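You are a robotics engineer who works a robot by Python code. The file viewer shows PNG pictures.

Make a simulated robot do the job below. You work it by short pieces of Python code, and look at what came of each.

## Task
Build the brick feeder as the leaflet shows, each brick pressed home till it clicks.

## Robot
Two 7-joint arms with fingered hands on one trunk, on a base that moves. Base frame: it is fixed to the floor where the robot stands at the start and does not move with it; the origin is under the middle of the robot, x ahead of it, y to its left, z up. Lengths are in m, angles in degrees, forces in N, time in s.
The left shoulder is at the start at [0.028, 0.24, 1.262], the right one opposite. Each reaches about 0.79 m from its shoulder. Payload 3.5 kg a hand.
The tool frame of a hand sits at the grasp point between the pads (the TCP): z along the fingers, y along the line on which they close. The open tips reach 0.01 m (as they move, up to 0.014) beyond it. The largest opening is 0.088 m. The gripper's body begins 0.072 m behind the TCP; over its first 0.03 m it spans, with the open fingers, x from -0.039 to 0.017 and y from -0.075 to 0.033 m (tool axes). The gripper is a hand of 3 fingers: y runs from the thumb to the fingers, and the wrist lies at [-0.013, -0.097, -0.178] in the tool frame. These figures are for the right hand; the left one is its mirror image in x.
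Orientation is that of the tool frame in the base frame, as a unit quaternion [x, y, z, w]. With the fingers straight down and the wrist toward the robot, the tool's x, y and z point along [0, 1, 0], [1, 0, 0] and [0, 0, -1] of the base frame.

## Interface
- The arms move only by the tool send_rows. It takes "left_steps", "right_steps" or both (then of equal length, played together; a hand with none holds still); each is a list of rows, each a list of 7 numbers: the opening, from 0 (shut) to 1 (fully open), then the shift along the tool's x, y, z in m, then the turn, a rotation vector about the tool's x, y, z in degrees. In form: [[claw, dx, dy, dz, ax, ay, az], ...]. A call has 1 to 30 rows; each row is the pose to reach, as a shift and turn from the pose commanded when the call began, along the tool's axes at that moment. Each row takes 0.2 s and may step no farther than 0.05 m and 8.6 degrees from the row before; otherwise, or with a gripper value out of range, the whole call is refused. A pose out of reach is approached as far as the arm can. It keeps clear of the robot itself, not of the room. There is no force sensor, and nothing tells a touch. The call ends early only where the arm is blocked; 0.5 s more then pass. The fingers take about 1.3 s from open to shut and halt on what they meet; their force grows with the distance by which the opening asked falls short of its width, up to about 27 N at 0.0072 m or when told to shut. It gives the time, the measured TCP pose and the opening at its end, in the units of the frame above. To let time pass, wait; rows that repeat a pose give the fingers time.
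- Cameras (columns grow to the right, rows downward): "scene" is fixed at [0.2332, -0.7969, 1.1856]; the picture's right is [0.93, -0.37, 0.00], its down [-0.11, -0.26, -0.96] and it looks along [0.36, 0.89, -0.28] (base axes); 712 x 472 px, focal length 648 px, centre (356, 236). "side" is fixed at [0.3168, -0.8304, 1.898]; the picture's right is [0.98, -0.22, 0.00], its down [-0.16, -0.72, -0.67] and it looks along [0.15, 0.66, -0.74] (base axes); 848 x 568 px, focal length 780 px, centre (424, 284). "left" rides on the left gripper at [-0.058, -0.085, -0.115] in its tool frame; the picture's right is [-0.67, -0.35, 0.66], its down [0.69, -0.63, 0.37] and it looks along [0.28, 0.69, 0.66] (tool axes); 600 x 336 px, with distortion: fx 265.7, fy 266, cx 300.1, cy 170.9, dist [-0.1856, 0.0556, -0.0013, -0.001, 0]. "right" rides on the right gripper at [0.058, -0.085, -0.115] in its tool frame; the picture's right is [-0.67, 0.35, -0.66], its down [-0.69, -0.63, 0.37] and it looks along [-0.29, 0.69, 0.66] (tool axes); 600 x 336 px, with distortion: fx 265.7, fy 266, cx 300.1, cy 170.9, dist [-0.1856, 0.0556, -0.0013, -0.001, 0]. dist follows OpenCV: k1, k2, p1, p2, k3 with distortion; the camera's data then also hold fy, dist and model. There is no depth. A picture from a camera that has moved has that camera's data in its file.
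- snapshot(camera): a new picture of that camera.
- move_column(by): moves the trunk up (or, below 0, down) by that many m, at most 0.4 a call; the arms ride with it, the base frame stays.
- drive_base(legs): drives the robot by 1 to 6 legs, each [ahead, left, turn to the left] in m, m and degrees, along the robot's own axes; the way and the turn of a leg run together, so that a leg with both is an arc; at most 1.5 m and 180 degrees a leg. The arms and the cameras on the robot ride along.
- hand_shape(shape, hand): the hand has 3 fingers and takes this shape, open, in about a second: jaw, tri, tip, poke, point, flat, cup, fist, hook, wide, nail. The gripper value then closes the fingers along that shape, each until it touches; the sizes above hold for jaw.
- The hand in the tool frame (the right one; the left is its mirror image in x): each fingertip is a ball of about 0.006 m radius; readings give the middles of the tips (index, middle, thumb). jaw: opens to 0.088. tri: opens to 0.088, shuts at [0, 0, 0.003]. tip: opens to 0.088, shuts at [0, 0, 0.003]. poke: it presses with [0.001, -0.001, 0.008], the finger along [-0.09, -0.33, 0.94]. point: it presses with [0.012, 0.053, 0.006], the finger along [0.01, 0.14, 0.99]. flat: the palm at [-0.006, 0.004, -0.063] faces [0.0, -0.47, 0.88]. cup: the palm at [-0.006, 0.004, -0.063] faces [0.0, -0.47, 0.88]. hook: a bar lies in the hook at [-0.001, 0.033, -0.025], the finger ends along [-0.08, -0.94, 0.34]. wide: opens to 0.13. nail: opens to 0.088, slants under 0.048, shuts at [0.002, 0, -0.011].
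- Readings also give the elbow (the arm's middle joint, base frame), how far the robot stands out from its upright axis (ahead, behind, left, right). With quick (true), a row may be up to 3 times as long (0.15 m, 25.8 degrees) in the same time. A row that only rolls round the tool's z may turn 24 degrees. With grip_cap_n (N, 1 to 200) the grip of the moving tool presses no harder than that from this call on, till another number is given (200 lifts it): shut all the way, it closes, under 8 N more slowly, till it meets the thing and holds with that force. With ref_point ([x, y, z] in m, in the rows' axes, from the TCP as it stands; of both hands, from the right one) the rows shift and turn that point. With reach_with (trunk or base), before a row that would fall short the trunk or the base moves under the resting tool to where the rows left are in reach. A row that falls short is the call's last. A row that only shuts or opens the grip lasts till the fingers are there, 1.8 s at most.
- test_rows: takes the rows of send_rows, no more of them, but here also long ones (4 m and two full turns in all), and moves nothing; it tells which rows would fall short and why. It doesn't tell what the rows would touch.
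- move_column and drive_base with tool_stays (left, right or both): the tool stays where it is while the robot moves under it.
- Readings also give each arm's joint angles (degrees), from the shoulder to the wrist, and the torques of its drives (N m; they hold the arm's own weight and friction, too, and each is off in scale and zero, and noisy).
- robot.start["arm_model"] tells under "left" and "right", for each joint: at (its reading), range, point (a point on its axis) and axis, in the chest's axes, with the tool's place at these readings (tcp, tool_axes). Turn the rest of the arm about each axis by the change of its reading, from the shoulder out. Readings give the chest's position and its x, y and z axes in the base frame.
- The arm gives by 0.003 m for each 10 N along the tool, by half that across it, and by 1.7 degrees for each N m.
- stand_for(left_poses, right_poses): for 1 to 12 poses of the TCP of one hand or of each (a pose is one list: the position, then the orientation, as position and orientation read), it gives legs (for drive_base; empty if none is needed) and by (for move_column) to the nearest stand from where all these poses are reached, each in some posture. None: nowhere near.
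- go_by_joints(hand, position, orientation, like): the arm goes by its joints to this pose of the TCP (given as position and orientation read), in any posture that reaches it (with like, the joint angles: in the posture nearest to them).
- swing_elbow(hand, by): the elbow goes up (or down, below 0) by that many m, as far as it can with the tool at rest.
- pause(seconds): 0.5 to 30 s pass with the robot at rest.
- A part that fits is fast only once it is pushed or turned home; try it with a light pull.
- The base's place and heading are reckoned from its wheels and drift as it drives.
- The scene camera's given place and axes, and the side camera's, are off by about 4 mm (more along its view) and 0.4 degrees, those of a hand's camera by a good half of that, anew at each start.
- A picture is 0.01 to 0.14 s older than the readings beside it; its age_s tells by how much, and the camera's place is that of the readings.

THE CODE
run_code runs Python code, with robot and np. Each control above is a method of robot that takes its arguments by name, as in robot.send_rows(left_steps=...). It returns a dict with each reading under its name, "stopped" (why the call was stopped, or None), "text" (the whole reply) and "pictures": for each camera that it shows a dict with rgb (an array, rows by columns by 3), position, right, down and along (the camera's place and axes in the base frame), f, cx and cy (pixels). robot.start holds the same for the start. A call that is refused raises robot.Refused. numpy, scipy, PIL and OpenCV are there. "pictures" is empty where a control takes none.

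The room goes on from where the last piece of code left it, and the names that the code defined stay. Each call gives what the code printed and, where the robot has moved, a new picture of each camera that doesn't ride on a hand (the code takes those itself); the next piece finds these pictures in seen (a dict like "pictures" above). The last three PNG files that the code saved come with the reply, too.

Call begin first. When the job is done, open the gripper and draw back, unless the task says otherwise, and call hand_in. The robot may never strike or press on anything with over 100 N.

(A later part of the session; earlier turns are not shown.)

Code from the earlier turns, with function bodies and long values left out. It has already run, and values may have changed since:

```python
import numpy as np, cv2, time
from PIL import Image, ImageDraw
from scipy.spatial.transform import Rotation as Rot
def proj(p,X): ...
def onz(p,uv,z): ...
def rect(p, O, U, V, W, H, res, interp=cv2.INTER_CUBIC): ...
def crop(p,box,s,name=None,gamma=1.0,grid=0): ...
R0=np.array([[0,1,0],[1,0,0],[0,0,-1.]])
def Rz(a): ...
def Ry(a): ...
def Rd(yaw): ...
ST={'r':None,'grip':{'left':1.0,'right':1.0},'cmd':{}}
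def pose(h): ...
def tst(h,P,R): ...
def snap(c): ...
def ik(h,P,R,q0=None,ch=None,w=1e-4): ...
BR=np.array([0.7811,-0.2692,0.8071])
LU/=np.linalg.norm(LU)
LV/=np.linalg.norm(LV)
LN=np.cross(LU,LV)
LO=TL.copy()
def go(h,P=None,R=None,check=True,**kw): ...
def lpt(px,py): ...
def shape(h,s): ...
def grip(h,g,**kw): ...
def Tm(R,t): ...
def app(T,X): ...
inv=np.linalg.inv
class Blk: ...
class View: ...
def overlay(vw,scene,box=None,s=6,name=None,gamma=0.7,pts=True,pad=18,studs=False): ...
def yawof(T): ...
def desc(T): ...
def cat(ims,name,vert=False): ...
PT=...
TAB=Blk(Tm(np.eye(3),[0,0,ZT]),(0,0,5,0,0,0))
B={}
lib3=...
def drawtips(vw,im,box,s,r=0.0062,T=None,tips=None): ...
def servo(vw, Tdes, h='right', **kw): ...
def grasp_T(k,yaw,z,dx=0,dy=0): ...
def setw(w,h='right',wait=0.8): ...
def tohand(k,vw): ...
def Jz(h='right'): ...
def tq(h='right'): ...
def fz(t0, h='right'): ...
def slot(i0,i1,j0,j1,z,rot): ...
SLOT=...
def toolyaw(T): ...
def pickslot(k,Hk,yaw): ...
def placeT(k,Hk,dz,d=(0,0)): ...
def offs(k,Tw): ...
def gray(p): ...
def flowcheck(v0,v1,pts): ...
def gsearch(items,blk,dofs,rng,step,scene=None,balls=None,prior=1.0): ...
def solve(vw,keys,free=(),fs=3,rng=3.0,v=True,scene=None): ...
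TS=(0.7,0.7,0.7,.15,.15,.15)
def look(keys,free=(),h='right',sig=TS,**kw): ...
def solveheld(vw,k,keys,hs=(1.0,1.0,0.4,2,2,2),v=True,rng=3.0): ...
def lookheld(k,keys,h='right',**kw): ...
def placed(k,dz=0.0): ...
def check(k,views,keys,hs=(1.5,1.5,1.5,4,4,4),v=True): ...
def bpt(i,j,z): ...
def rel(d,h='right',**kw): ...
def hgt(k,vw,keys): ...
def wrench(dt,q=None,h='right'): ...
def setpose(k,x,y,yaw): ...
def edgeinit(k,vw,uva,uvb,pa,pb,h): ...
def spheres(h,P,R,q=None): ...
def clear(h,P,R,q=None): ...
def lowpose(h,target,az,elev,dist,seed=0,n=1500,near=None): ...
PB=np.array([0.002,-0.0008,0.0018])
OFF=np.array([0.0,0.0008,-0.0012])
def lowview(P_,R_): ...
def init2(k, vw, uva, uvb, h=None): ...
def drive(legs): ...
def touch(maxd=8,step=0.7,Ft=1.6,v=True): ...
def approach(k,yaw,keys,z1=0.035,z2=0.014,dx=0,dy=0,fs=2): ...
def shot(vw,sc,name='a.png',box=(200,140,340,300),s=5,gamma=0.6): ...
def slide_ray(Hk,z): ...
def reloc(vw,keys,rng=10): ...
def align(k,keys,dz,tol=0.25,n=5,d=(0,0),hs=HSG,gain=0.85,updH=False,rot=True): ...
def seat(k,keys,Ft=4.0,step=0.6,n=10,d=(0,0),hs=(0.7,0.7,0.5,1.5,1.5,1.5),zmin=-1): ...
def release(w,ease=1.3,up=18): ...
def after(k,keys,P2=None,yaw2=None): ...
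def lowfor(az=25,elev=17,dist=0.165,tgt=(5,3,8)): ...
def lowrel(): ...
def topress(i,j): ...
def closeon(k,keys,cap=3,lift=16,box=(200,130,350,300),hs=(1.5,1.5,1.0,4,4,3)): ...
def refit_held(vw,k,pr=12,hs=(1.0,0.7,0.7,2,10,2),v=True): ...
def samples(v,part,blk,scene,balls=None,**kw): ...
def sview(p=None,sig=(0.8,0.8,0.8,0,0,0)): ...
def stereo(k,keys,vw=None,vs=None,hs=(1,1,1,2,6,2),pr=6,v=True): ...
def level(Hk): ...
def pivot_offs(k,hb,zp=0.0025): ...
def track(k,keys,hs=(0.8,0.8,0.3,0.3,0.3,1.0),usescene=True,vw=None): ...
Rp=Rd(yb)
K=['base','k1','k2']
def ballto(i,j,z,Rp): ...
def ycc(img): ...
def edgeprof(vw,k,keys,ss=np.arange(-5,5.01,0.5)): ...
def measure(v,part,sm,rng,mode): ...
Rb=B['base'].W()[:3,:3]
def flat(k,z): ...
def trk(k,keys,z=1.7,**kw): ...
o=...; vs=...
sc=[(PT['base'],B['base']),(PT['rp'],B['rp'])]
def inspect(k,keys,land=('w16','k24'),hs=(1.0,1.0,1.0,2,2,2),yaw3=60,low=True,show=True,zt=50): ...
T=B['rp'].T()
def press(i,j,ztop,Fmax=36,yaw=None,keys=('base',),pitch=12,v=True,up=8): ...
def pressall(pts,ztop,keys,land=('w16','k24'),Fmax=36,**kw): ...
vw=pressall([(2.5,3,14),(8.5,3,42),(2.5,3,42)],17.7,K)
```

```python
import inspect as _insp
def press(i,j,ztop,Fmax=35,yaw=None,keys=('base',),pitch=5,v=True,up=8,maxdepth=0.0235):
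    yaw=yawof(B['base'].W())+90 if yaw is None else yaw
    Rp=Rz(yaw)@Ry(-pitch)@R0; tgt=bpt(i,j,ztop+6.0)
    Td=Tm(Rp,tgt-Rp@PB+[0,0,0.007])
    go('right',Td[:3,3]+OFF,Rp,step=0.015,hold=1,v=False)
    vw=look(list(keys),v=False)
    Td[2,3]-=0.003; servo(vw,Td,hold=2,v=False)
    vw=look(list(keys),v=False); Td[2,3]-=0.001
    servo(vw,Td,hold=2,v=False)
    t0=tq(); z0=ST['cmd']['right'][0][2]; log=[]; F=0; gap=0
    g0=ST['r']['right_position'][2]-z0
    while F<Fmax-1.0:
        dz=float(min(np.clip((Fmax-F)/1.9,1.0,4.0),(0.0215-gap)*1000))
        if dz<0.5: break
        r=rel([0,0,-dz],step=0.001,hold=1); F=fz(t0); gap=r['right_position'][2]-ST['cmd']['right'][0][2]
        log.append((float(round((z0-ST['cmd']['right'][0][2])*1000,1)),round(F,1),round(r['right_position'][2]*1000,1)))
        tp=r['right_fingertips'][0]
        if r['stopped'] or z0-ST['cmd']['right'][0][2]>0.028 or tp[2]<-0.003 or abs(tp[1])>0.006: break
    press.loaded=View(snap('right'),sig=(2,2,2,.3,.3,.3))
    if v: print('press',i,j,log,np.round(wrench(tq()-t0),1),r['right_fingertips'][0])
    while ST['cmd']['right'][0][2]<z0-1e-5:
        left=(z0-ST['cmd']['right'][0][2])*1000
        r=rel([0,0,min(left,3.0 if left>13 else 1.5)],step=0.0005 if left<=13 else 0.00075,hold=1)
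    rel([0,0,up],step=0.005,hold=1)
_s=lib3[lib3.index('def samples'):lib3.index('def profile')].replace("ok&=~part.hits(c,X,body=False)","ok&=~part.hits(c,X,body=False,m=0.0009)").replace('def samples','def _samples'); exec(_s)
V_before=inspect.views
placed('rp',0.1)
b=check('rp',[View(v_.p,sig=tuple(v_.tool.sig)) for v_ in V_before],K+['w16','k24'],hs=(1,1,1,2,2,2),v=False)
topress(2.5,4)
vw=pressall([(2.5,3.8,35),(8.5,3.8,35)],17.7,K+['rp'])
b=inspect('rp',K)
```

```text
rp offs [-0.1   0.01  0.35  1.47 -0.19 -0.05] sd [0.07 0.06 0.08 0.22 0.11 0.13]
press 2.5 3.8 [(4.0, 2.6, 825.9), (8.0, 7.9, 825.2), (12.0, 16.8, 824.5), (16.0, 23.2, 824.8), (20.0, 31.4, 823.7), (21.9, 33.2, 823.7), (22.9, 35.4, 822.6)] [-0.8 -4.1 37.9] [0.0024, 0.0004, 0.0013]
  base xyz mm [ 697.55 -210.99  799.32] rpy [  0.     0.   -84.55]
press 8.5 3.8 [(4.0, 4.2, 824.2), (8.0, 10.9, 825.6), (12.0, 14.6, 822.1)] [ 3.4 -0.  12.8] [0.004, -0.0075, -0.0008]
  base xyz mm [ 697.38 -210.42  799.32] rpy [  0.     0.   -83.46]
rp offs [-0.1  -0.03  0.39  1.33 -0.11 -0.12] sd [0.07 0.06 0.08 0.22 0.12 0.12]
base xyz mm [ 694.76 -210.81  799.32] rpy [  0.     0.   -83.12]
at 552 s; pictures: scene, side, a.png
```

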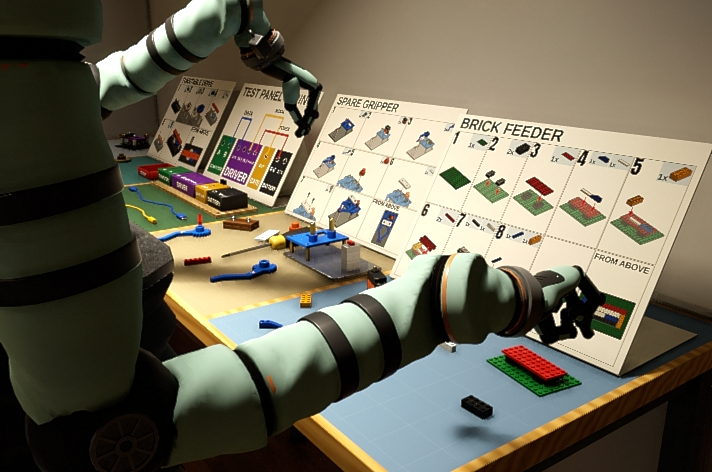

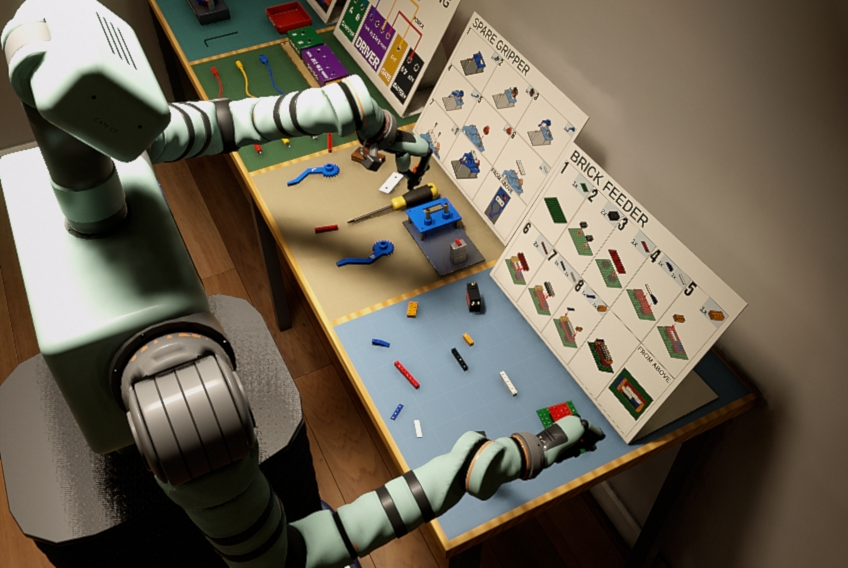

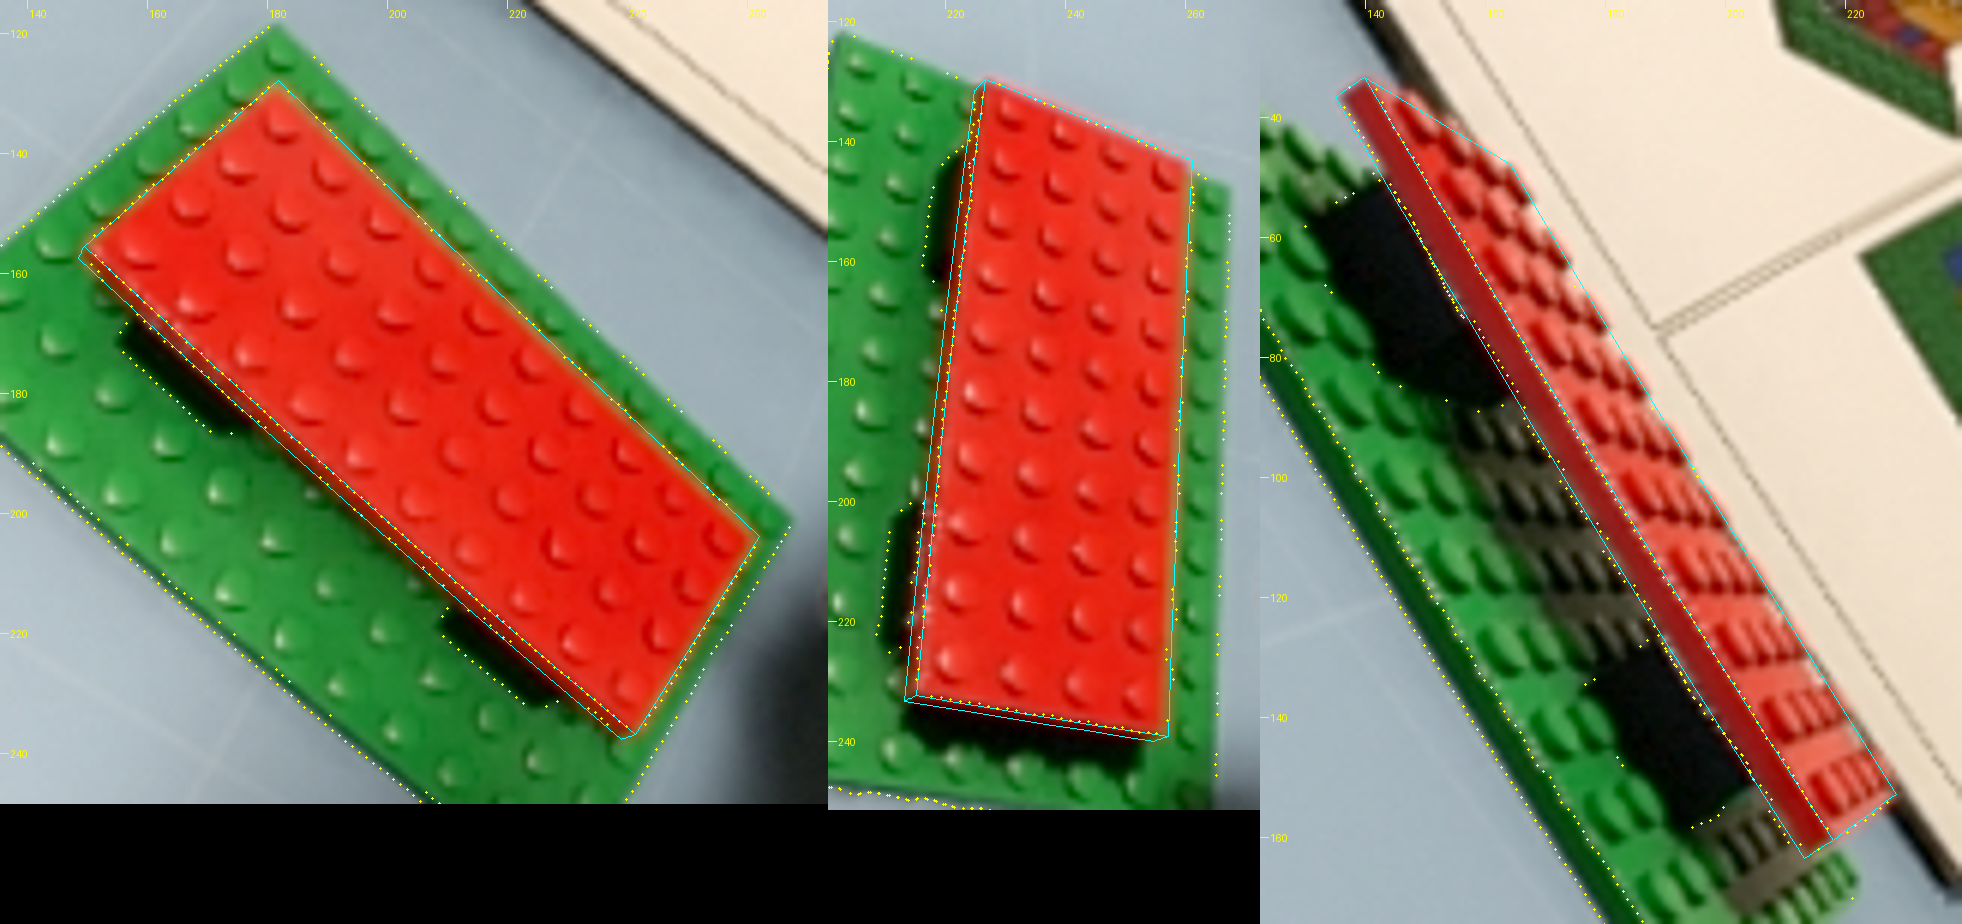

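```python
def clear(h,P,R,q=None):
    S_=spheres(h,P,R,q)
    a=-(S_[:,0]*0.97+S_[:,1]*0.243-0.350); c=-(-S_[:,0]*0.243+S_[:,1]*0.97+0.478)
    tab=(np.linalg.norm(np.maximum(np.c_[a,c,S_[:,2]-0.80],0),axis=1)-S_[:,3]).min()
    Y=S_[:,:3]-LO; u=Y@LU; w=Y@LV
    leaf=(np.linalg.norm(np.maximum(np.c_[u-0.425,-w-0.005,-(Y@LN)],0),axis=1)-S_[:,3]).min()
    Xb=app(inv(B['base'].W()),S_[:,:3]); bl=(np.linalg.norm(np.maximum(np.abs(Xb-[0,0,0.02])-[0.048,0.032,0.02],0),axis=1)-S_[:,3]).min()
    return np.array([tab,leaf,bl])
for az,el,di in ((92,12,0.175),(85,12,0.175),(75,12,0.17)):
    for o in lowpose('right',bpt(7,3.5,14),az,el,di,n=2500): print(az,o[0],np.round(Rot.from_matrix(o[1]@R0.T).as_euler('ZYX',degrees=True)),np.round(o[2]),np.round(o[3]),o[4])
```

```text
75 [ 0.7636 -0.2748  0.8566] [ 92. -40. -35.] [ 44.  30. -39.  14. -39.  77.   8.] [171. 103.] [0.0419 0.0254 0.0253]
75 [ 0.7675 -0.2799  0.8644] [ 92. -41. -39.] [ 39.  33. -35.  25. -36.  69.   9.] [156.  91.] [0.0481 0.0269 0.0344]
at 552 s; pictures: none, as the robot has not moved
```

```python
va=inspect.views[0]
crop(va.p,(60,0,400,260),4,'a.png',grid=20)
print(proj(va.pic(),[BR,BR-0.1*LU,BR-0.15*LU,lpt(1030,555),lpt(850,555),lpt(850,675)]))
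```

```text
[[306.2011 179.2093]
 [223.2722 110.8046]
 [175.0767  70.9345]
 [367.0621 106.1954]
 [310.4838  44.7675]
 [269.2129  88.4409]]
at 552 s; pictures: a.png
```

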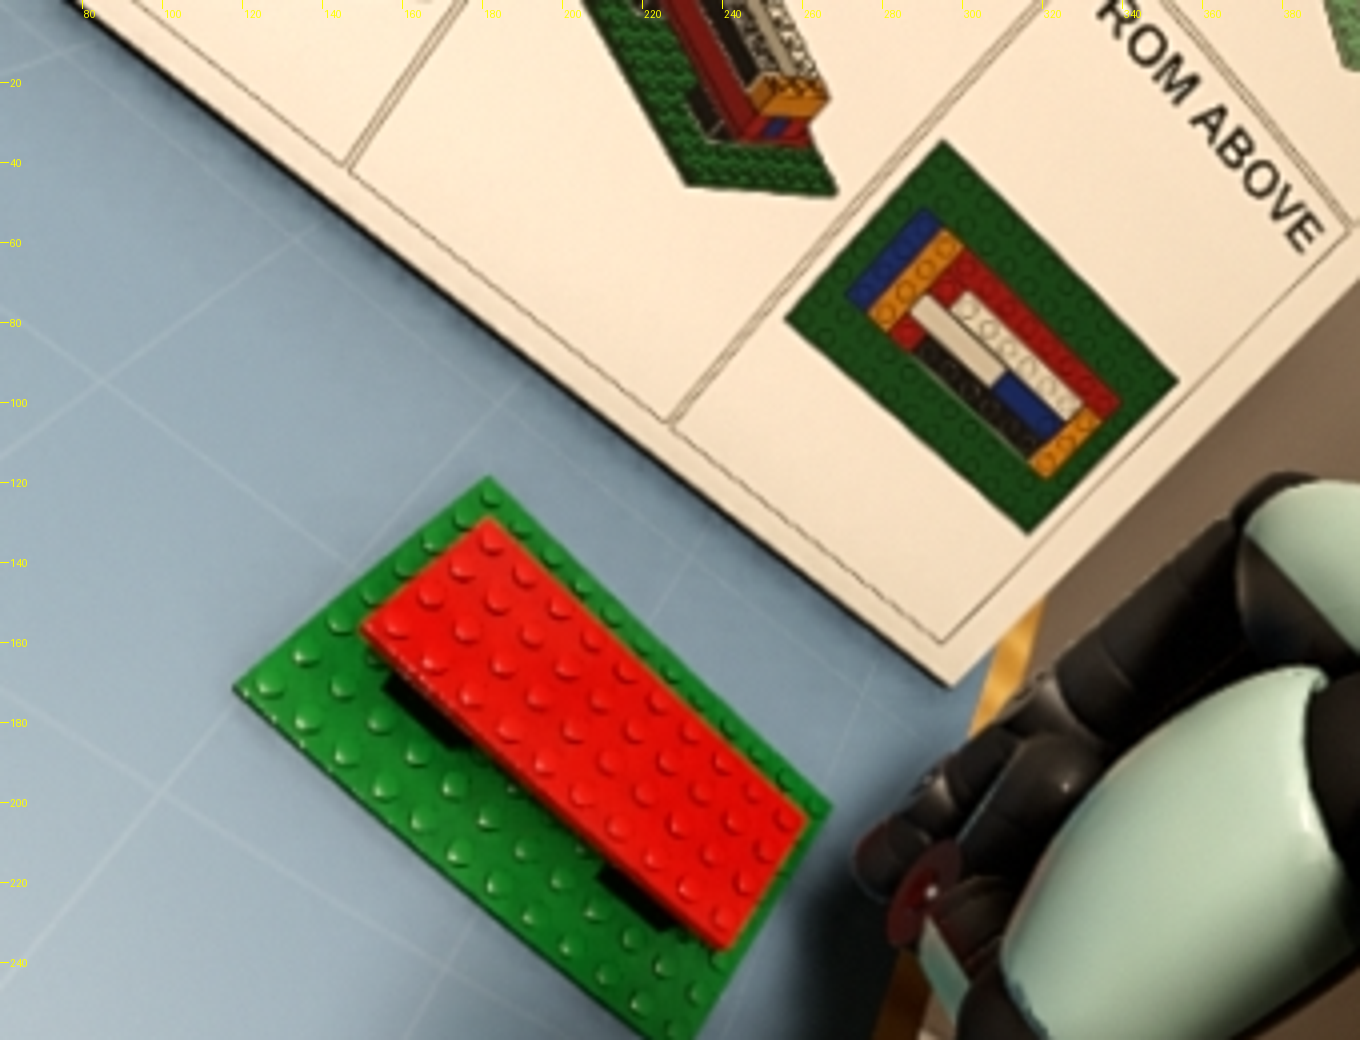

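```python
e=onz(va.pic(),[(296.5,171),(100,17.5)],0.8008); print(e,(LO-e)@LN,(e-LO)@LU)
LO=LO-LN*((LO-e)@LN).mean()+LU*((e[0]-LO)@LU-0.417)
print('base far corner to leaflet',(LO-bpt(-0.5,7.5,0))@LN/0.88)
placed('rp',0); K=['base','k1','k2','rp']
topress(5.5,3.5)
Rp=Rz(yawof(B['base'].W())+90)@Ry(-7)@R0
Td=Tm(Rp,bpt(5.5,3.5,17.7+6+3)-Rp@PB); go('right',Td[:3,3]+OFF,Rp,step=0.01,hold=1,v=False)
touch(Ft=3.0)
Rb=B['base'].W()[:3,:3]; p0=pose('right')[0]
rel(Rb@np.array([0,-28,0]),step=0.0015,hold=2); dp=pose('right')[0]-p0
rel([0,0,3],step=0.0007,hold=1); rel([0,0,25],step=0.01,hold=1)
print(dp)
B['base'].T0[:2,3]+=(TAB.W()[:3,:3].T@dp)[:2]
go('right',bpt(10,2,62),Rd(8),hold=2,v=False)
vw=look(K+['w16','k24'],free=['base'],fs=3)
overlay(vw,[(PT[k],B[k]) for k in K],s=5,name='a.png')
```

```text
[[ 0.7846 -0.2582  0.8008]
 [ 0.7226 -0.0579  0.8008]] [-0.0086 -0.0028] [0.4043 0.1947]
base far corner to leaflet 0.031250725396650844
touch [(824.6, 0.4), (824.4, 1.4), (824.2, 3.6)]
[-0.0263 -0.0031 -0.0007]
ri249/base n=273 mad=0.08 mean=+0.05; ri249/k1 n=16 mad=0.13 mean=+0.11; ri249/k2 n=17 mad=0.05 mean=-0.04; ri249/rp n=216 mad=0.19 mean=-0.12; ri249/w16 n=49 mad=0.39 mean=-0.21; ri249/k24 n=33 mad=0.09 mean=+0.05
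tool xyz mm [ 660.29 -250.9   857.95] rpy [179.58   0.09  97.78] corr [ 1.79  0.2   0.15  0.11 -0.09 -0.24]
base world xyz mm [ 668.98 -213.92  799.32] rpy [  0.     0.   -82.69] | in tool xyz mm [35.55 13.19 58.68] rpy [  -0.42   -0.09 -179.53]
at 565 s; pictures: scene, side, a.png
```

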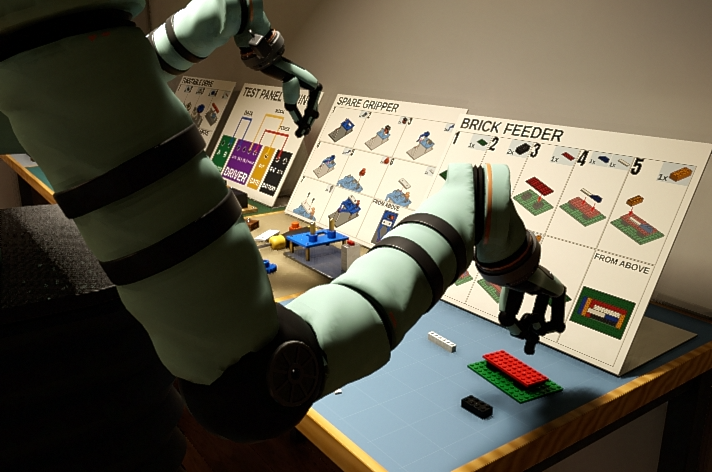

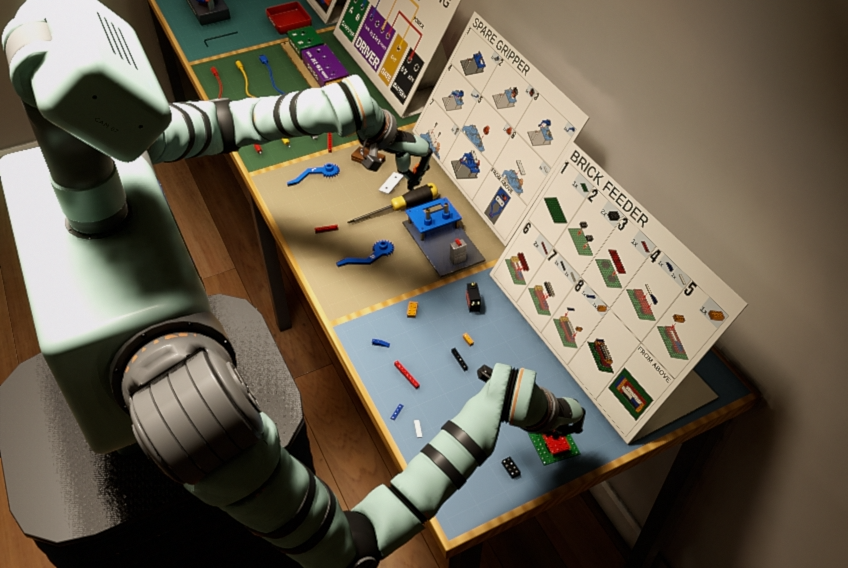

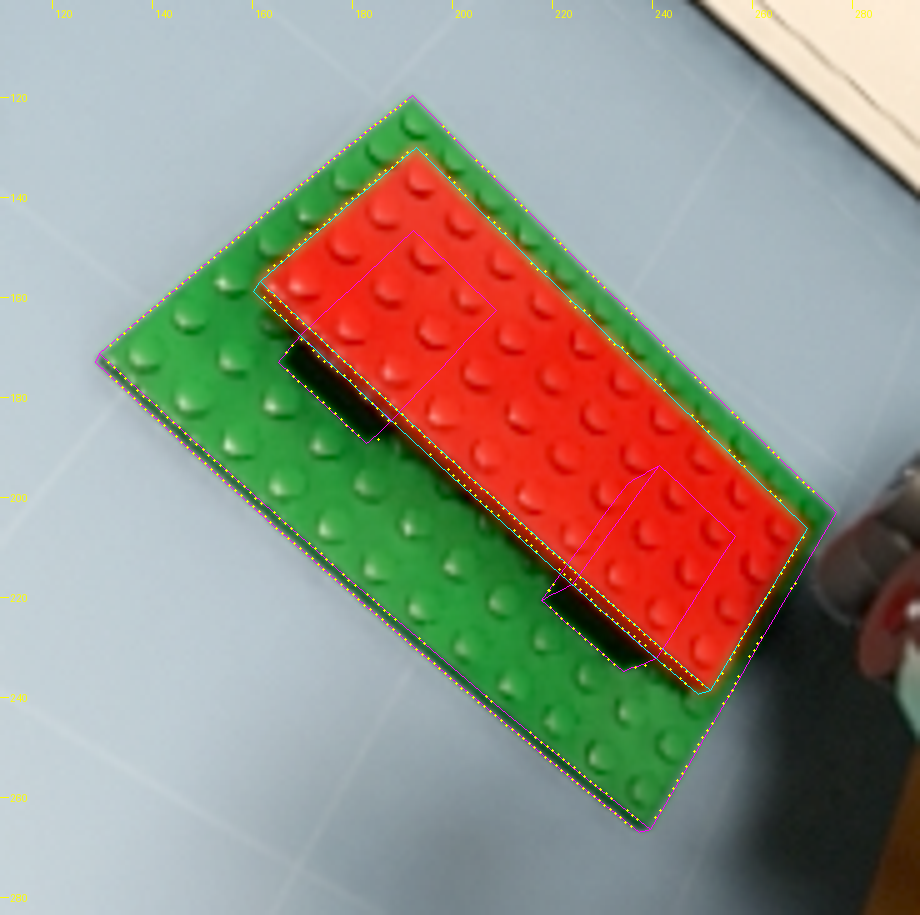

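```python
res=[]
for az,el,di in ((88,12,0.175),(80,12,0.175),(72,12,0.17)):
    for o in lowpose('right',bpt(7,3.5,14),az,el,di,n=2500): res.append((az,o)); print(az,o[0],np.round(Rot.from_matrix(o[1]@R0.T).as_euler('ZYX',degrees=True)),np.round(o[2]),np.round(o[3]),o[4],tst('right',o[0],o[1])[:60].replace('\n',' '))
```

```text
80 [ 0.7437 -0.2792  0.8365] [ 90. -36. -26.] [ 45.  35. -58.  20. -26.  73.  15.] [196.  93.] [0.022  0.0395 0.0246] every row is in reach right fingertips at the last pose, as 
80 [ 0.7452 -0.2807  0.8361] [ 87. -37. -23.] [ 49.  32. -81.  11.  -4.  79.  12.] [189.  93.] [0.0216 0.0384 0.0271] every row is in reach right fingertips at the last pose, as 
72 [ 0.7373 -0.2852  0.8316] [ 79. -36. -23.] [ 35.  42. -51.  43. -19.  51.  24.] [196.  93.] [0.0171 0.0442 0.0218] every row is in reach right fingertips at the last pose, as 
72 [ 0.7386 -0.2869  0.831 ] [ 76. -38. -20.] [ 36.  41. -51.  41. -19.  53.  26.] [189.  93.] [0.0165 0.0435 0.0244] every row is in reach right fingertips at the last pose, as
at 565 s; pictures: scene, side
```

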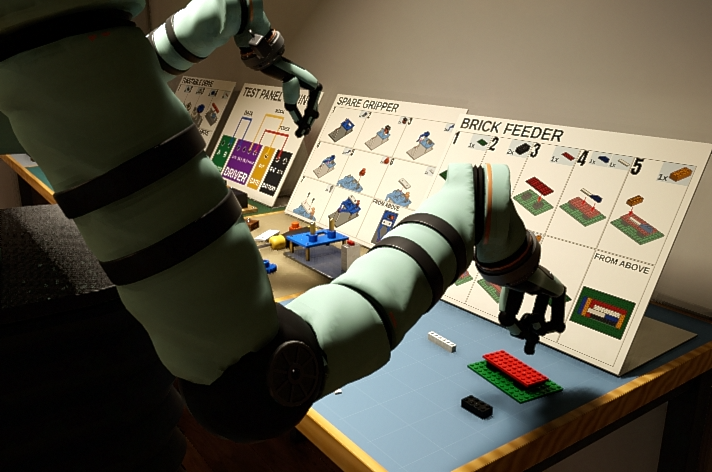

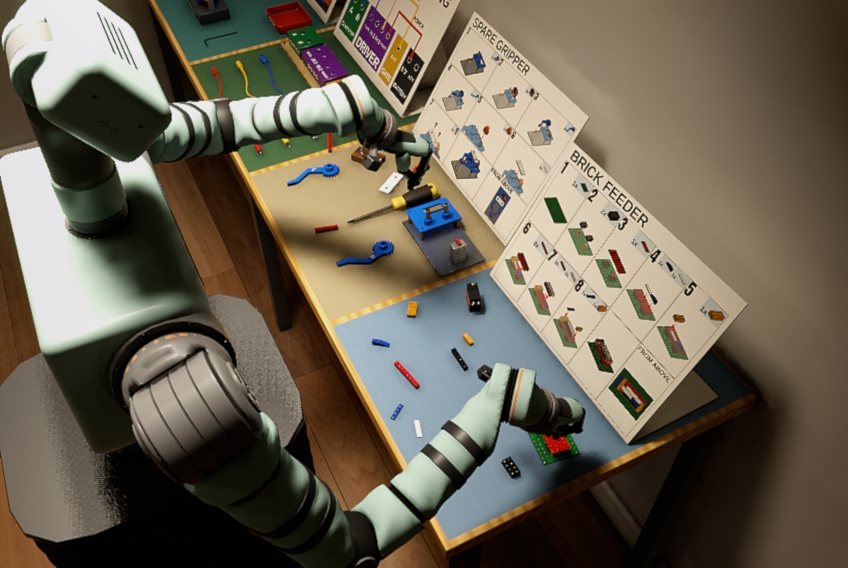

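```python
o=res[3][1]; ENDREL=inv(B['base'].W())@Tm(o[1],o[0])
def endrel():
    Tb=B['base'].W()@ENDREL; return Tb[:3,3],Tb[:3,:3]
def lowview(P_,R_):
    p=ST['cmd']['right'][0]
    if p[2]<0.885: go('right',[p[0],p[1],0.89],v=False)
    go('right',P_+[0,0,0.06],R_,v=False); c=clear('right',*pose('right'),ST['r']['right_joint angles'])
    assert c[0]>0.04,c
    go('right',P_+[0,0,0.025],R_,step=0.015,v=False); c=clear('right',*pose('right'),ST['r']['right_joint angles'])
    assert c[0]>0.032,c
    go('right',P_,R_,hold=2,step=0.012,v=False)
    vl=View(snap('right'),sig=(1.2,1.2,1.2,.25,.25,.25))
    go('right',P_+[0,0,0.06],R_,v=False)
    return vl
ve=lowview(*endrel())
b=check('rp',[ve,vw],['base','k1','k2','w16','k24'],hs=(1,1,1,2,2,2))
def upright(vw,sc,ctr,w=0.11,h=0.06,res=0.00007,lines=True,gamma=0.65):
    # the picture turned upright about ctr, with the model's edges
    q=vw.pic(); d=ctr-q['position']; D_=np.linalg.norm(d); d/=D_; U=np.cross(d,[0,0,1.]); U/=np.linalg.norm(U); Vv=np.cross(d,U)
    W_,H_=int(w/res),int(h/res); O=ctr-U*w/2-Vv*h/2
    im=Image.fromarray((255*(rect(q,O,U,Vv,W_,H_,res)/255.)**gamma).astype(np.uint8)); dr=ImageDraw.Draw(im)
    def f(X):
        r=X-q['position']; Y=q['position']+r*(D_/(r@d))[:,None]-O; return [(a,b) for a,b in zip(Y@U/res,Y@Vv/res)]
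    for p,b in (sc if lines else []):
        Tw=b.W(); c=app(inv(Tw),q['position']); fr=p.N@c-p.D
        for a,bb,f1,f2 in p.E:
            if fr[f1]>0 or fr[f2]>0:
                X=app(Tw,p.V[a]+np.linspace(0,1,41)[:,None]*(p.V[bb]-p.V[a])); hid=np.zeros(len(X),bool)
                dd=q['position']-X; dd/=np.linalg.norm(dd,axis=1)[:,None]
                for p2,b2 in sc:
                    if b2 is not b: Ti=inv(b2.W()); hid|=p2.hits(app(Ti,q['position']),app(Ti,X+dd*0.0005),m=-0.0001)
                P=f(X)
                for n in range(0,40):
                    if not(hid[n] or hid[n+1]): dr.line([P[n],P[n+1]],fill=(0,255,255) if p.col=='red' else (255,0,255),width=1)
    return im
upright(ve,[(PT[k],B[k]) for k in K],bpt(7,3.5,10),w=0.1,h=0.05,res=0.00006).save('a.png')
```

```text
ri250/base n=151 mad=0.12 mean=+0.00; ri250/k1 n=13 mad=0.08 mean=-0.08; ri250/k2 n=18 mad=0.23 mean=-0.07; ri250/w16 n=4 mad=0.20 mean=+0.20; ri249/base n=266 mad=0.07 mean=+0.05; ri249/k1 n=16 mad=0.14 mean=+0.12; ri249/k2 n=17 mad=0.05 mean=-0.00; ri249/w16 n=49 mad=0.46 mean=-0.19; ri249/k24 n=33 mad=0.06 mean=+0.06; ri250/rp n=124 mad=0.25 mean=-0.02; ri249/rp n=208 mad=0.15 mean=-0.09
rp offs [-0.14 -0.13  0.4   0.34  0.34  0.31] sd [0.09 0.12 0.16 0.26 0.21 0.17]
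at 571 s; pictures: scene, side, a.png
```

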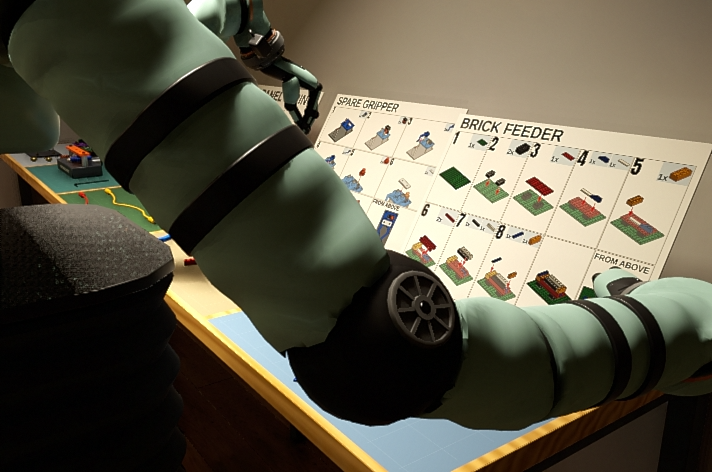

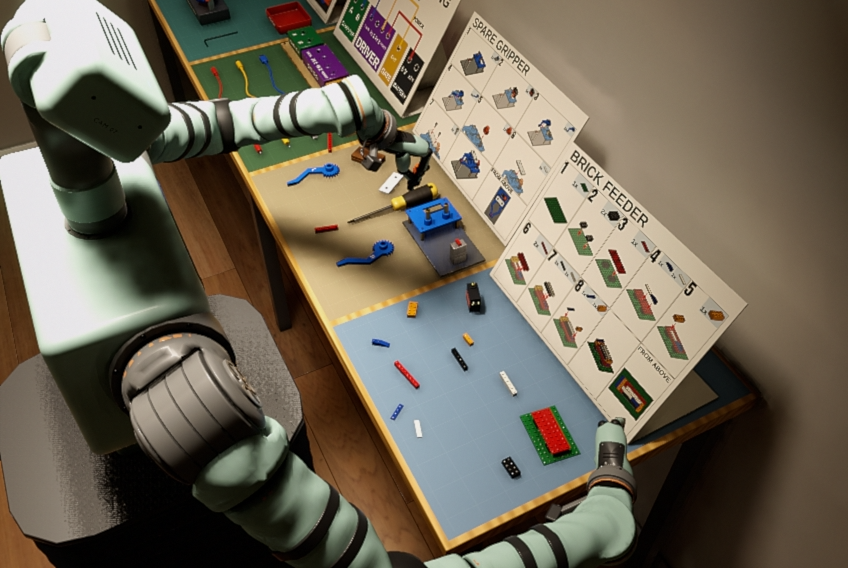

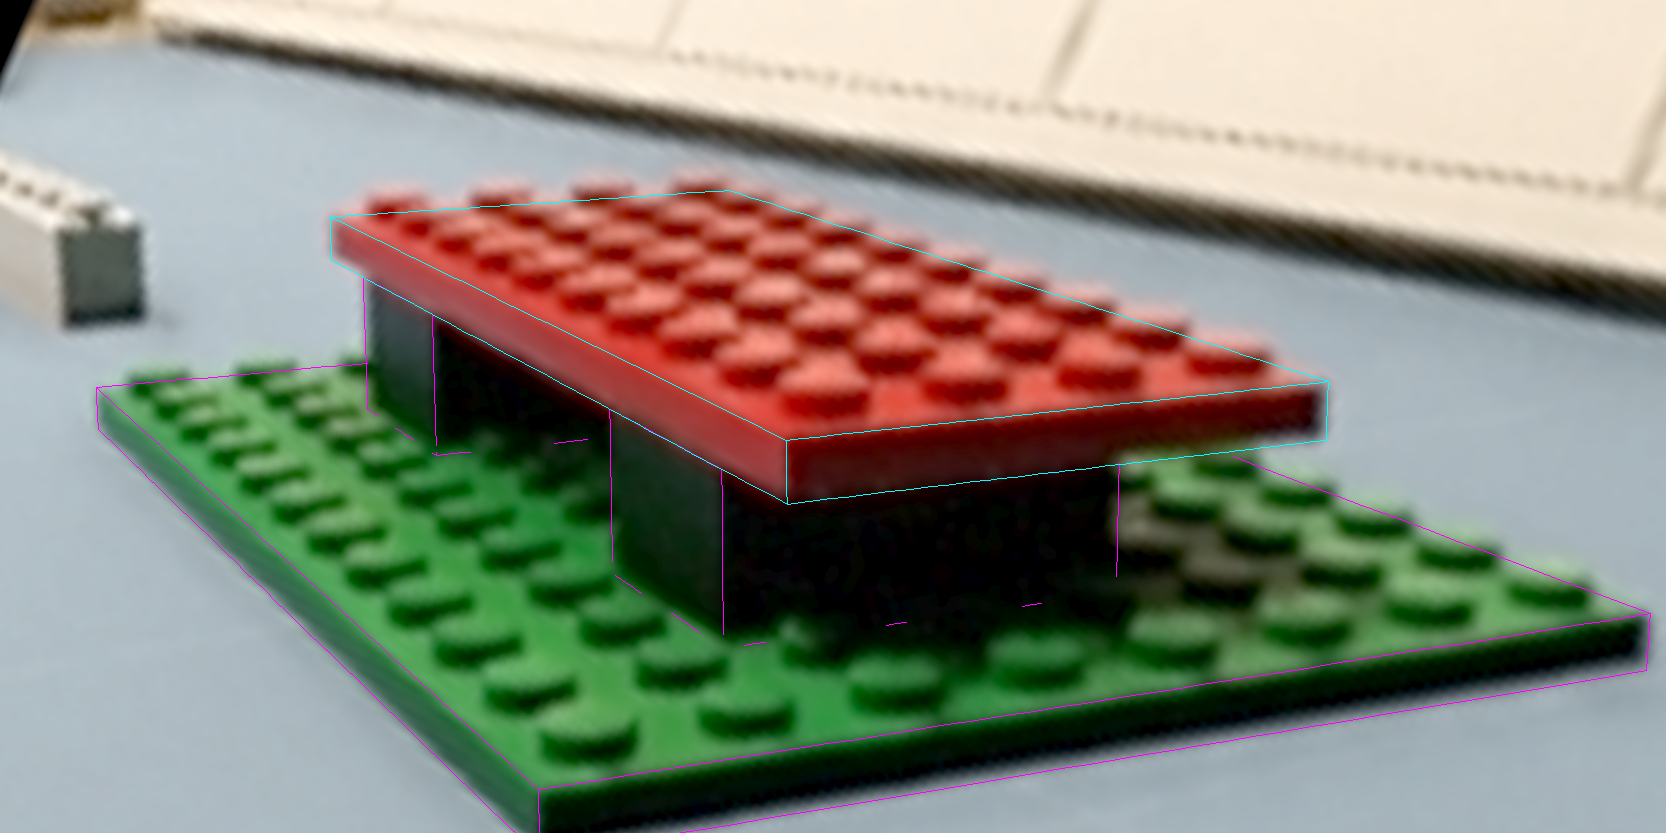

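```python
a_=12*0.004-0.0001; PT['base'].setprof([(-a_,0.00035),(a_,0.00035),(a_,0.0032),(-a_,0.0032)],8*0.004-0.0001)
go('right',(0.62,-0.25,0.92),Rd(20),v=False)
shape('right','tri'); setw(0.02)
c=B['slope'].W(); print(desc(c))
for P_,yaw in [(c[:3,3],68),(c[:3,3],-112),((0.53,-0.19,0.8),120),((0.53,-0.19,0.8),110),((0.53,-0.19,0.8),-60),((0.53,-0.19,0.8),-70)]:
    P_=np.r_[P_[0],P_[1],0.81]; q,e=ik('right',P_,Rd(yaw)); print(yaw,np.round(q),round(e,4),tst('right',P_,Rd(yaw))[:250].replace('\n',' | '))
```

```text
grip right 0.0222 [[0.0072, 0.0159, 0.0031], [-0.0085, 0.0147, 0.0034], [0.0004, -0.0149, 0.0014]] None
0.019 [[0.0072, 0.0159, 0.0031], [-0.0082, 0.0163, 0.0029], [0.0002, -0.0168, 0.0024]]
xyz mm [428.83  21.51 799.32] rpy [  0.    0.  158.4]
68 [ 26.   8. -55.  90.  35. -69.  31.] 0.0 every row is in reach | right fingertips at the last pose, as now bent (base frame): [[0.427, 0.038, 0.802], [0.441, 0.032, 0.802], [0.421, 0.004, 0.802]]
-112 [  20.  -21.  -19.   68.   21. -119.  170.] 0.1552 right hand would fall short: row 1 (row 1: the arm would meet the robot's body; short by 0.154 m and 59.0 degrees; the last pose is in reach with the trunk moved by -0.25 m; with reach_with the robot looks for a place from which the rows are in reach
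120 [  22.   18.  -17.   80.   95. -110.  -49.] 0.0 every row is in reach | right fingertips at the last pose, as now bent (base frame): [[0.514, -0.181, 0.804], [0.527, -0.174, 0.804], [0.537, -0.206, 0.804]]
110 [  19.   20.  -18.   85.   91. -101.  -43.] 0.0 every row is in reach | right fingertips at the last pose, as now bent (base frame): [[0.516, -0.179, 0.804], [0.53, -0.174, 0.804], [0.534, -0.208, 0.804]]
-60 [  12.  -13.  -17.   86.   -4. -125.  134.] 0.0 every row is in reach | right fingertips at the last pose, as now bent (base frame): [[0.542, -0.202, 0.804], [0.529, -0.209, 0.804], [0.52, -0.177, 0.804]]
-70 [  14.  -18.  -11.   82.   -5. -129.  143.] 0.0 every row is in reach | right fingertips at the last pose, as now bent (base frame): [[0.54, -0.204, 0.804], [0.526, -0.209, 0.804], [0.522, -0.176, 0.804]]
at 577 s; pictures: scene, side
```

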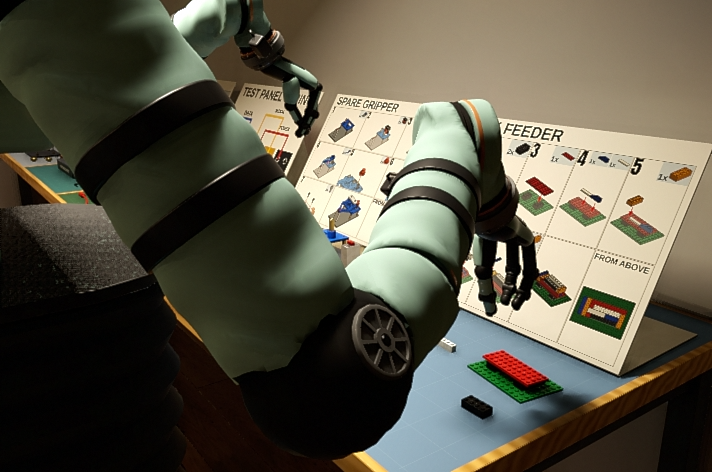

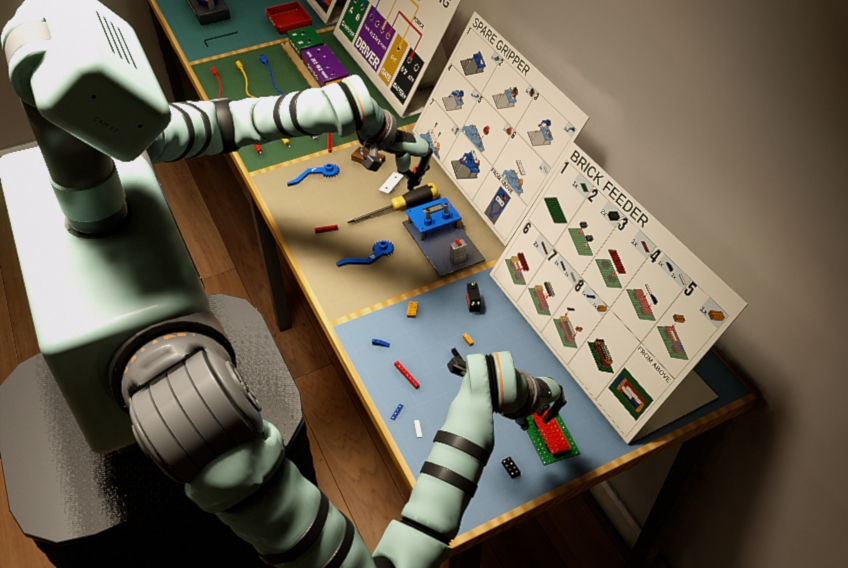

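```python
import inspect as _insp
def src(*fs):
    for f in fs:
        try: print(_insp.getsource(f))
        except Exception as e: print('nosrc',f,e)
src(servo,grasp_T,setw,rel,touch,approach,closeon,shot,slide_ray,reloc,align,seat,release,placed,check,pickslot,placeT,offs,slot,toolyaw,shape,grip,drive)
```

```text
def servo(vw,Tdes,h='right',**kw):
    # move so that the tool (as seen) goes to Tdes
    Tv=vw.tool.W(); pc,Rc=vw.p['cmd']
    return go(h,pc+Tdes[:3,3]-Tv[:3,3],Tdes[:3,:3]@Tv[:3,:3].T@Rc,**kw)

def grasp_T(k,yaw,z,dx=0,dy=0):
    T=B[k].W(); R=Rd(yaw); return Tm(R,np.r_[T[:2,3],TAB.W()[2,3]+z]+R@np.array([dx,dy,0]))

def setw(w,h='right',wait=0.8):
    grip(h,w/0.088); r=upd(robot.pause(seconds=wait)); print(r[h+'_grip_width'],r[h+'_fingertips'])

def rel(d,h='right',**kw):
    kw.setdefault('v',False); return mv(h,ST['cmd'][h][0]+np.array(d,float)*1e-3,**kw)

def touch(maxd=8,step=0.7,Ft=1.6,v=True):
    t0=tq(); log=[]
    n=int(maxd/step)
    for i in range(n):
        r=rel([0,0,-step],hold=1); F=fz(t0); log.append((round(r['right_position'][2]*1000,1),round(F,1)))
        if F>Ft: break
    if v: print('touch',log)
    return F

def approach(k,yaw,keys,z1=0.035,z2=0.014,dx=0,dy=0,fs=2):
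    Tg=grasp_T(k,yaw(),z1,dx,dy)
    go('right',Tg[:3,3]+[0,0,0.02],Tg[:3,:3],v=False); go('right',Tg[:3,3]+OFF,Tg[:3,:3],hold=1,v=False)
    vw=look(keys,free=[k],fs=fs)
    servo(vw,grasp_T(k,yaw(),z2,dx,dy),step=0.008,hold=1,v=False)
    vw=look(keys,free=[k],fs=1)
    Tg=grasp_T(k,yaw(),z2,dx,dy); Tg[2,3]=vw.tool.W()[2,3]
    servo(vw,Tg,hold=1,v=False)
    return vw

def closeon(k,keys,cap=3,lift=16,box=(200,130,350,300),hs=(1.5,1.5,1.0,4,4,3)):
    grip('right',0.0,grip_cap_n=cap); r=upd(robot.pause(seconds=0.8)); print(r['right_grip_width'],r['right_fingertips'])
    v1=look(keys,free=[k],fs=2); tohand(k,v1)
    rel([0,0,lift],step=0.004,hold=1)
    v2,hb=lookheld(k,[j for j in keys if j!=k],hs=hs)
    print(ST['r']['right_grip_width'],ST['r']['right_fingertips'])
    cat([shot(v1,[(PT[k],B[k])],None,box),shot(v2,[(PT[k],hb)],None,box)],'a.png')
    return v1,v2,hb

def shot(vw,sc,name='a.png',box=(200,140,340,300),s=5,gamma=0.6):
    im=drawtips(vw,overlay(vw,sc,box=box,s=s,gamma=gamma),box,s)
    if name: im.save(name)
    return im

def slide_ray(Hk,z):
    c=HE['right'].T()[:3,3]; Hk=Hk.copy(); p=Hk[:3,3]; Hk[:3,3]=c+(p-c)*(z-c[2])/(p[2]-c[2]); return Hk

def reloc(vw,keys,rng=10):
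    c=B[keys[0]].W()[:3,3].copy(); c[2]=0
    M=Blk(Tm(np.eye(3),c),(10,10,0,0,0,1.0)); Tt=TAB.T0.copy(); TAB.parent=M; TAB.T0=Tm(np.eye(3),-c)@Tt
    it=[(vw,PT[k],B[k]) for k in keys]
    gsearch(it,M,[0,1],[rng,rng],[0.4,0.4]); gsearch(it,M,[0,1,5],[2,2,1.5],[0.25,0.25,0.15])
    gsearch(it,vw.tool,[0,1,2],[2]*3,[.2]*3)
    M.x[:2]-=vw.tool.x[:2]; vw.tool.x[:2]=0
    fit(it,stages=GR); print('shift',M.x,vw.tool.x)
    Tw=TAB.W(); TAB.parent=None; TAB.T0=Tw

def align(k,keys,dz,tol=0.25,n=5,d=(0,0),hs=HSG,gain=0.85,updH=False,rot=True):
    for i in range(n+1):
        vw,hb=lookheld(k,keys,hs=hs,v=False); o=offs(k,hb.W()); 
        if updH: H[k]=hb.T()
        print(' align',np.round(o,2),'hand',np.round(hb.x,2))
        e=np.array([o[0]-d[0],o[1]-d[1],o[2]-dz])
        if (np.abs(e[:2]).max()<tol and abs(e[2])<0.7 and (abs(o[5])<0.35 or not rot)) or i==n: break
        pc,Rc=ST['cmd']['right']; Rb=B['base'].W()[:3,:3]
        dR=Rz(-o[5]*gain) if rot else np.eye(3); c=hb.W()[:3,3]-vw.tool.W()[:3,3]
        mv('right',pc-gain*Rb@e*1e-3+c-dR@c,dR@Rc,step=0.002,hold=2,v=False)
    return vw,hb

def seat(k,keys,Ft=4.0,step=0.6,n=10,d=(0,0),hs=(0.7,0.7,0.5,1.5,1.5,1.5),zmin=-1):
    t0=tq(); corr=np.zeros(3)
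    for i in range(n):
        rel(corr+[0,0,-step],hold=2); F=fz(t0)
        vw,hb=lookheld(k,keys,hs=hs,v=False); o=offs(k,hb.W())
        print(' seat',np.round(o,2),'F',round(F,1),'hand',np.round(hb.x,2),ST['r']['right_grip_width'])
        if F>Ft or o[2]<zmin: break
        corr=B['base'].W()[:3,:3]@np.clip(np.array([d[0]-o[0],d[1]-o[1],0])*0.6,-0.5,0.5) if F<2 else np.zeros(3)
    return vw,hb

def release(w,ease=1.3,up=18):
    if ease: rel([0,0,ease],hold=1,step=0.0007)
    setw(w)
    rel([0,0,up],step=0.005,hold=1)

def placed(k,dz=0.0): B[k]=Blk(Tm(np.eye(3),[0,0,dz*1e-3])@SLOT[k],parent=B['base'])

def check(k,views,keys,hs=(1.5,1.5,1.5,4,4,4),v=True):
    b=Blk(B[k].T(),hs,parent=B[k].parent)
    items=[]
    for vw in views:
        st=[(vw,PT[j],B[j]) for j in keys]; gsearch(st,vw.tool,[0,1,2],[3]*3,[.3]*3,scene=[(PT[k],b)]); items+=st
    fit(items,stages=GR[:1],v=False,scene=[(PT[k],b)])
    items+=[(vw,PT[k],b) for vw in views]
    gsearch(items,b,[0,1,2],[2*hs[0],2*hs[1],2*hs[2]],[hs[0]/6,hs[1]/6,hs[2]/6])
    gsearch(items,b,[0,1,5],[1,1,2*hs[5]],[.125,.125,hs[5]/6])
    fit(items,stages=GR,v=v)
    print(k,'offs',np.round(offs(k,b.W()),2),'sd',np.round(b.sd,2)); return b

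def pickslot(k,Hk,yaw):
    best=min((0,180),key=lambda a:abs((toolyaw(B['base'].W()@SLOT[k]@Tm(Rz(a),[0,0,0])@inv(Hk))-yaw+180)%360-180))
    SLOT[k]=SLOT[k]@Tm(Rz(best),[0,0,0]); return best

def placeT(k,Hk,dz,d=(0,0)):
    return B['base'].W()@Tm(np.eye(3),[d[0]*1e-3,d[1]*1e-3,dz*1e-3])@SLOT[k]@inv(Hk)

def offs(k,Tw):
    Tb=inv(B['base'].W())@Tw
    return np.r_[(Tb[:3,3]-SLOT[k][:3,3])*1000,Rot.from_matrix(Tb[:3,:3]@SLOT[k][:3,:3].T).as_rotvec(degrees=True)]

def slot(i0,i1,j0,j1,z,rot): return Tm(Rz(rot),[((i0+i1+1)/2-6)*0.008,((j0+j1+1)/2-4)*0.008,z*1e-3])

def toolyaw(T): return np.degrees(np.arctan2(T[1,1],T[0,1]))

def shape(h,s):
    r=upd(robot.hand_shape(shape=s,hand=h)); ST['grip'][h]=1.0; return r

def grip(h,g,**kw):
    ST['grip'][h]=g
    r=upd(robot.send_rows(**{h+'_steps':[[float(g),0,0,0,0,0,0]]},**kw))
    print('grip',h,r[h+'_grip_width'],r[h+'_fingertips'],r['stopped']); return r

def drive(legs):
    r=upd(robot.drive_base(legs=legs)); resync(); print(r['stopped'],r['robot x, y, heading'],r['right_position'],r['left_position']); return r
at 577 s; pictures: none, as the robot has not moved
```

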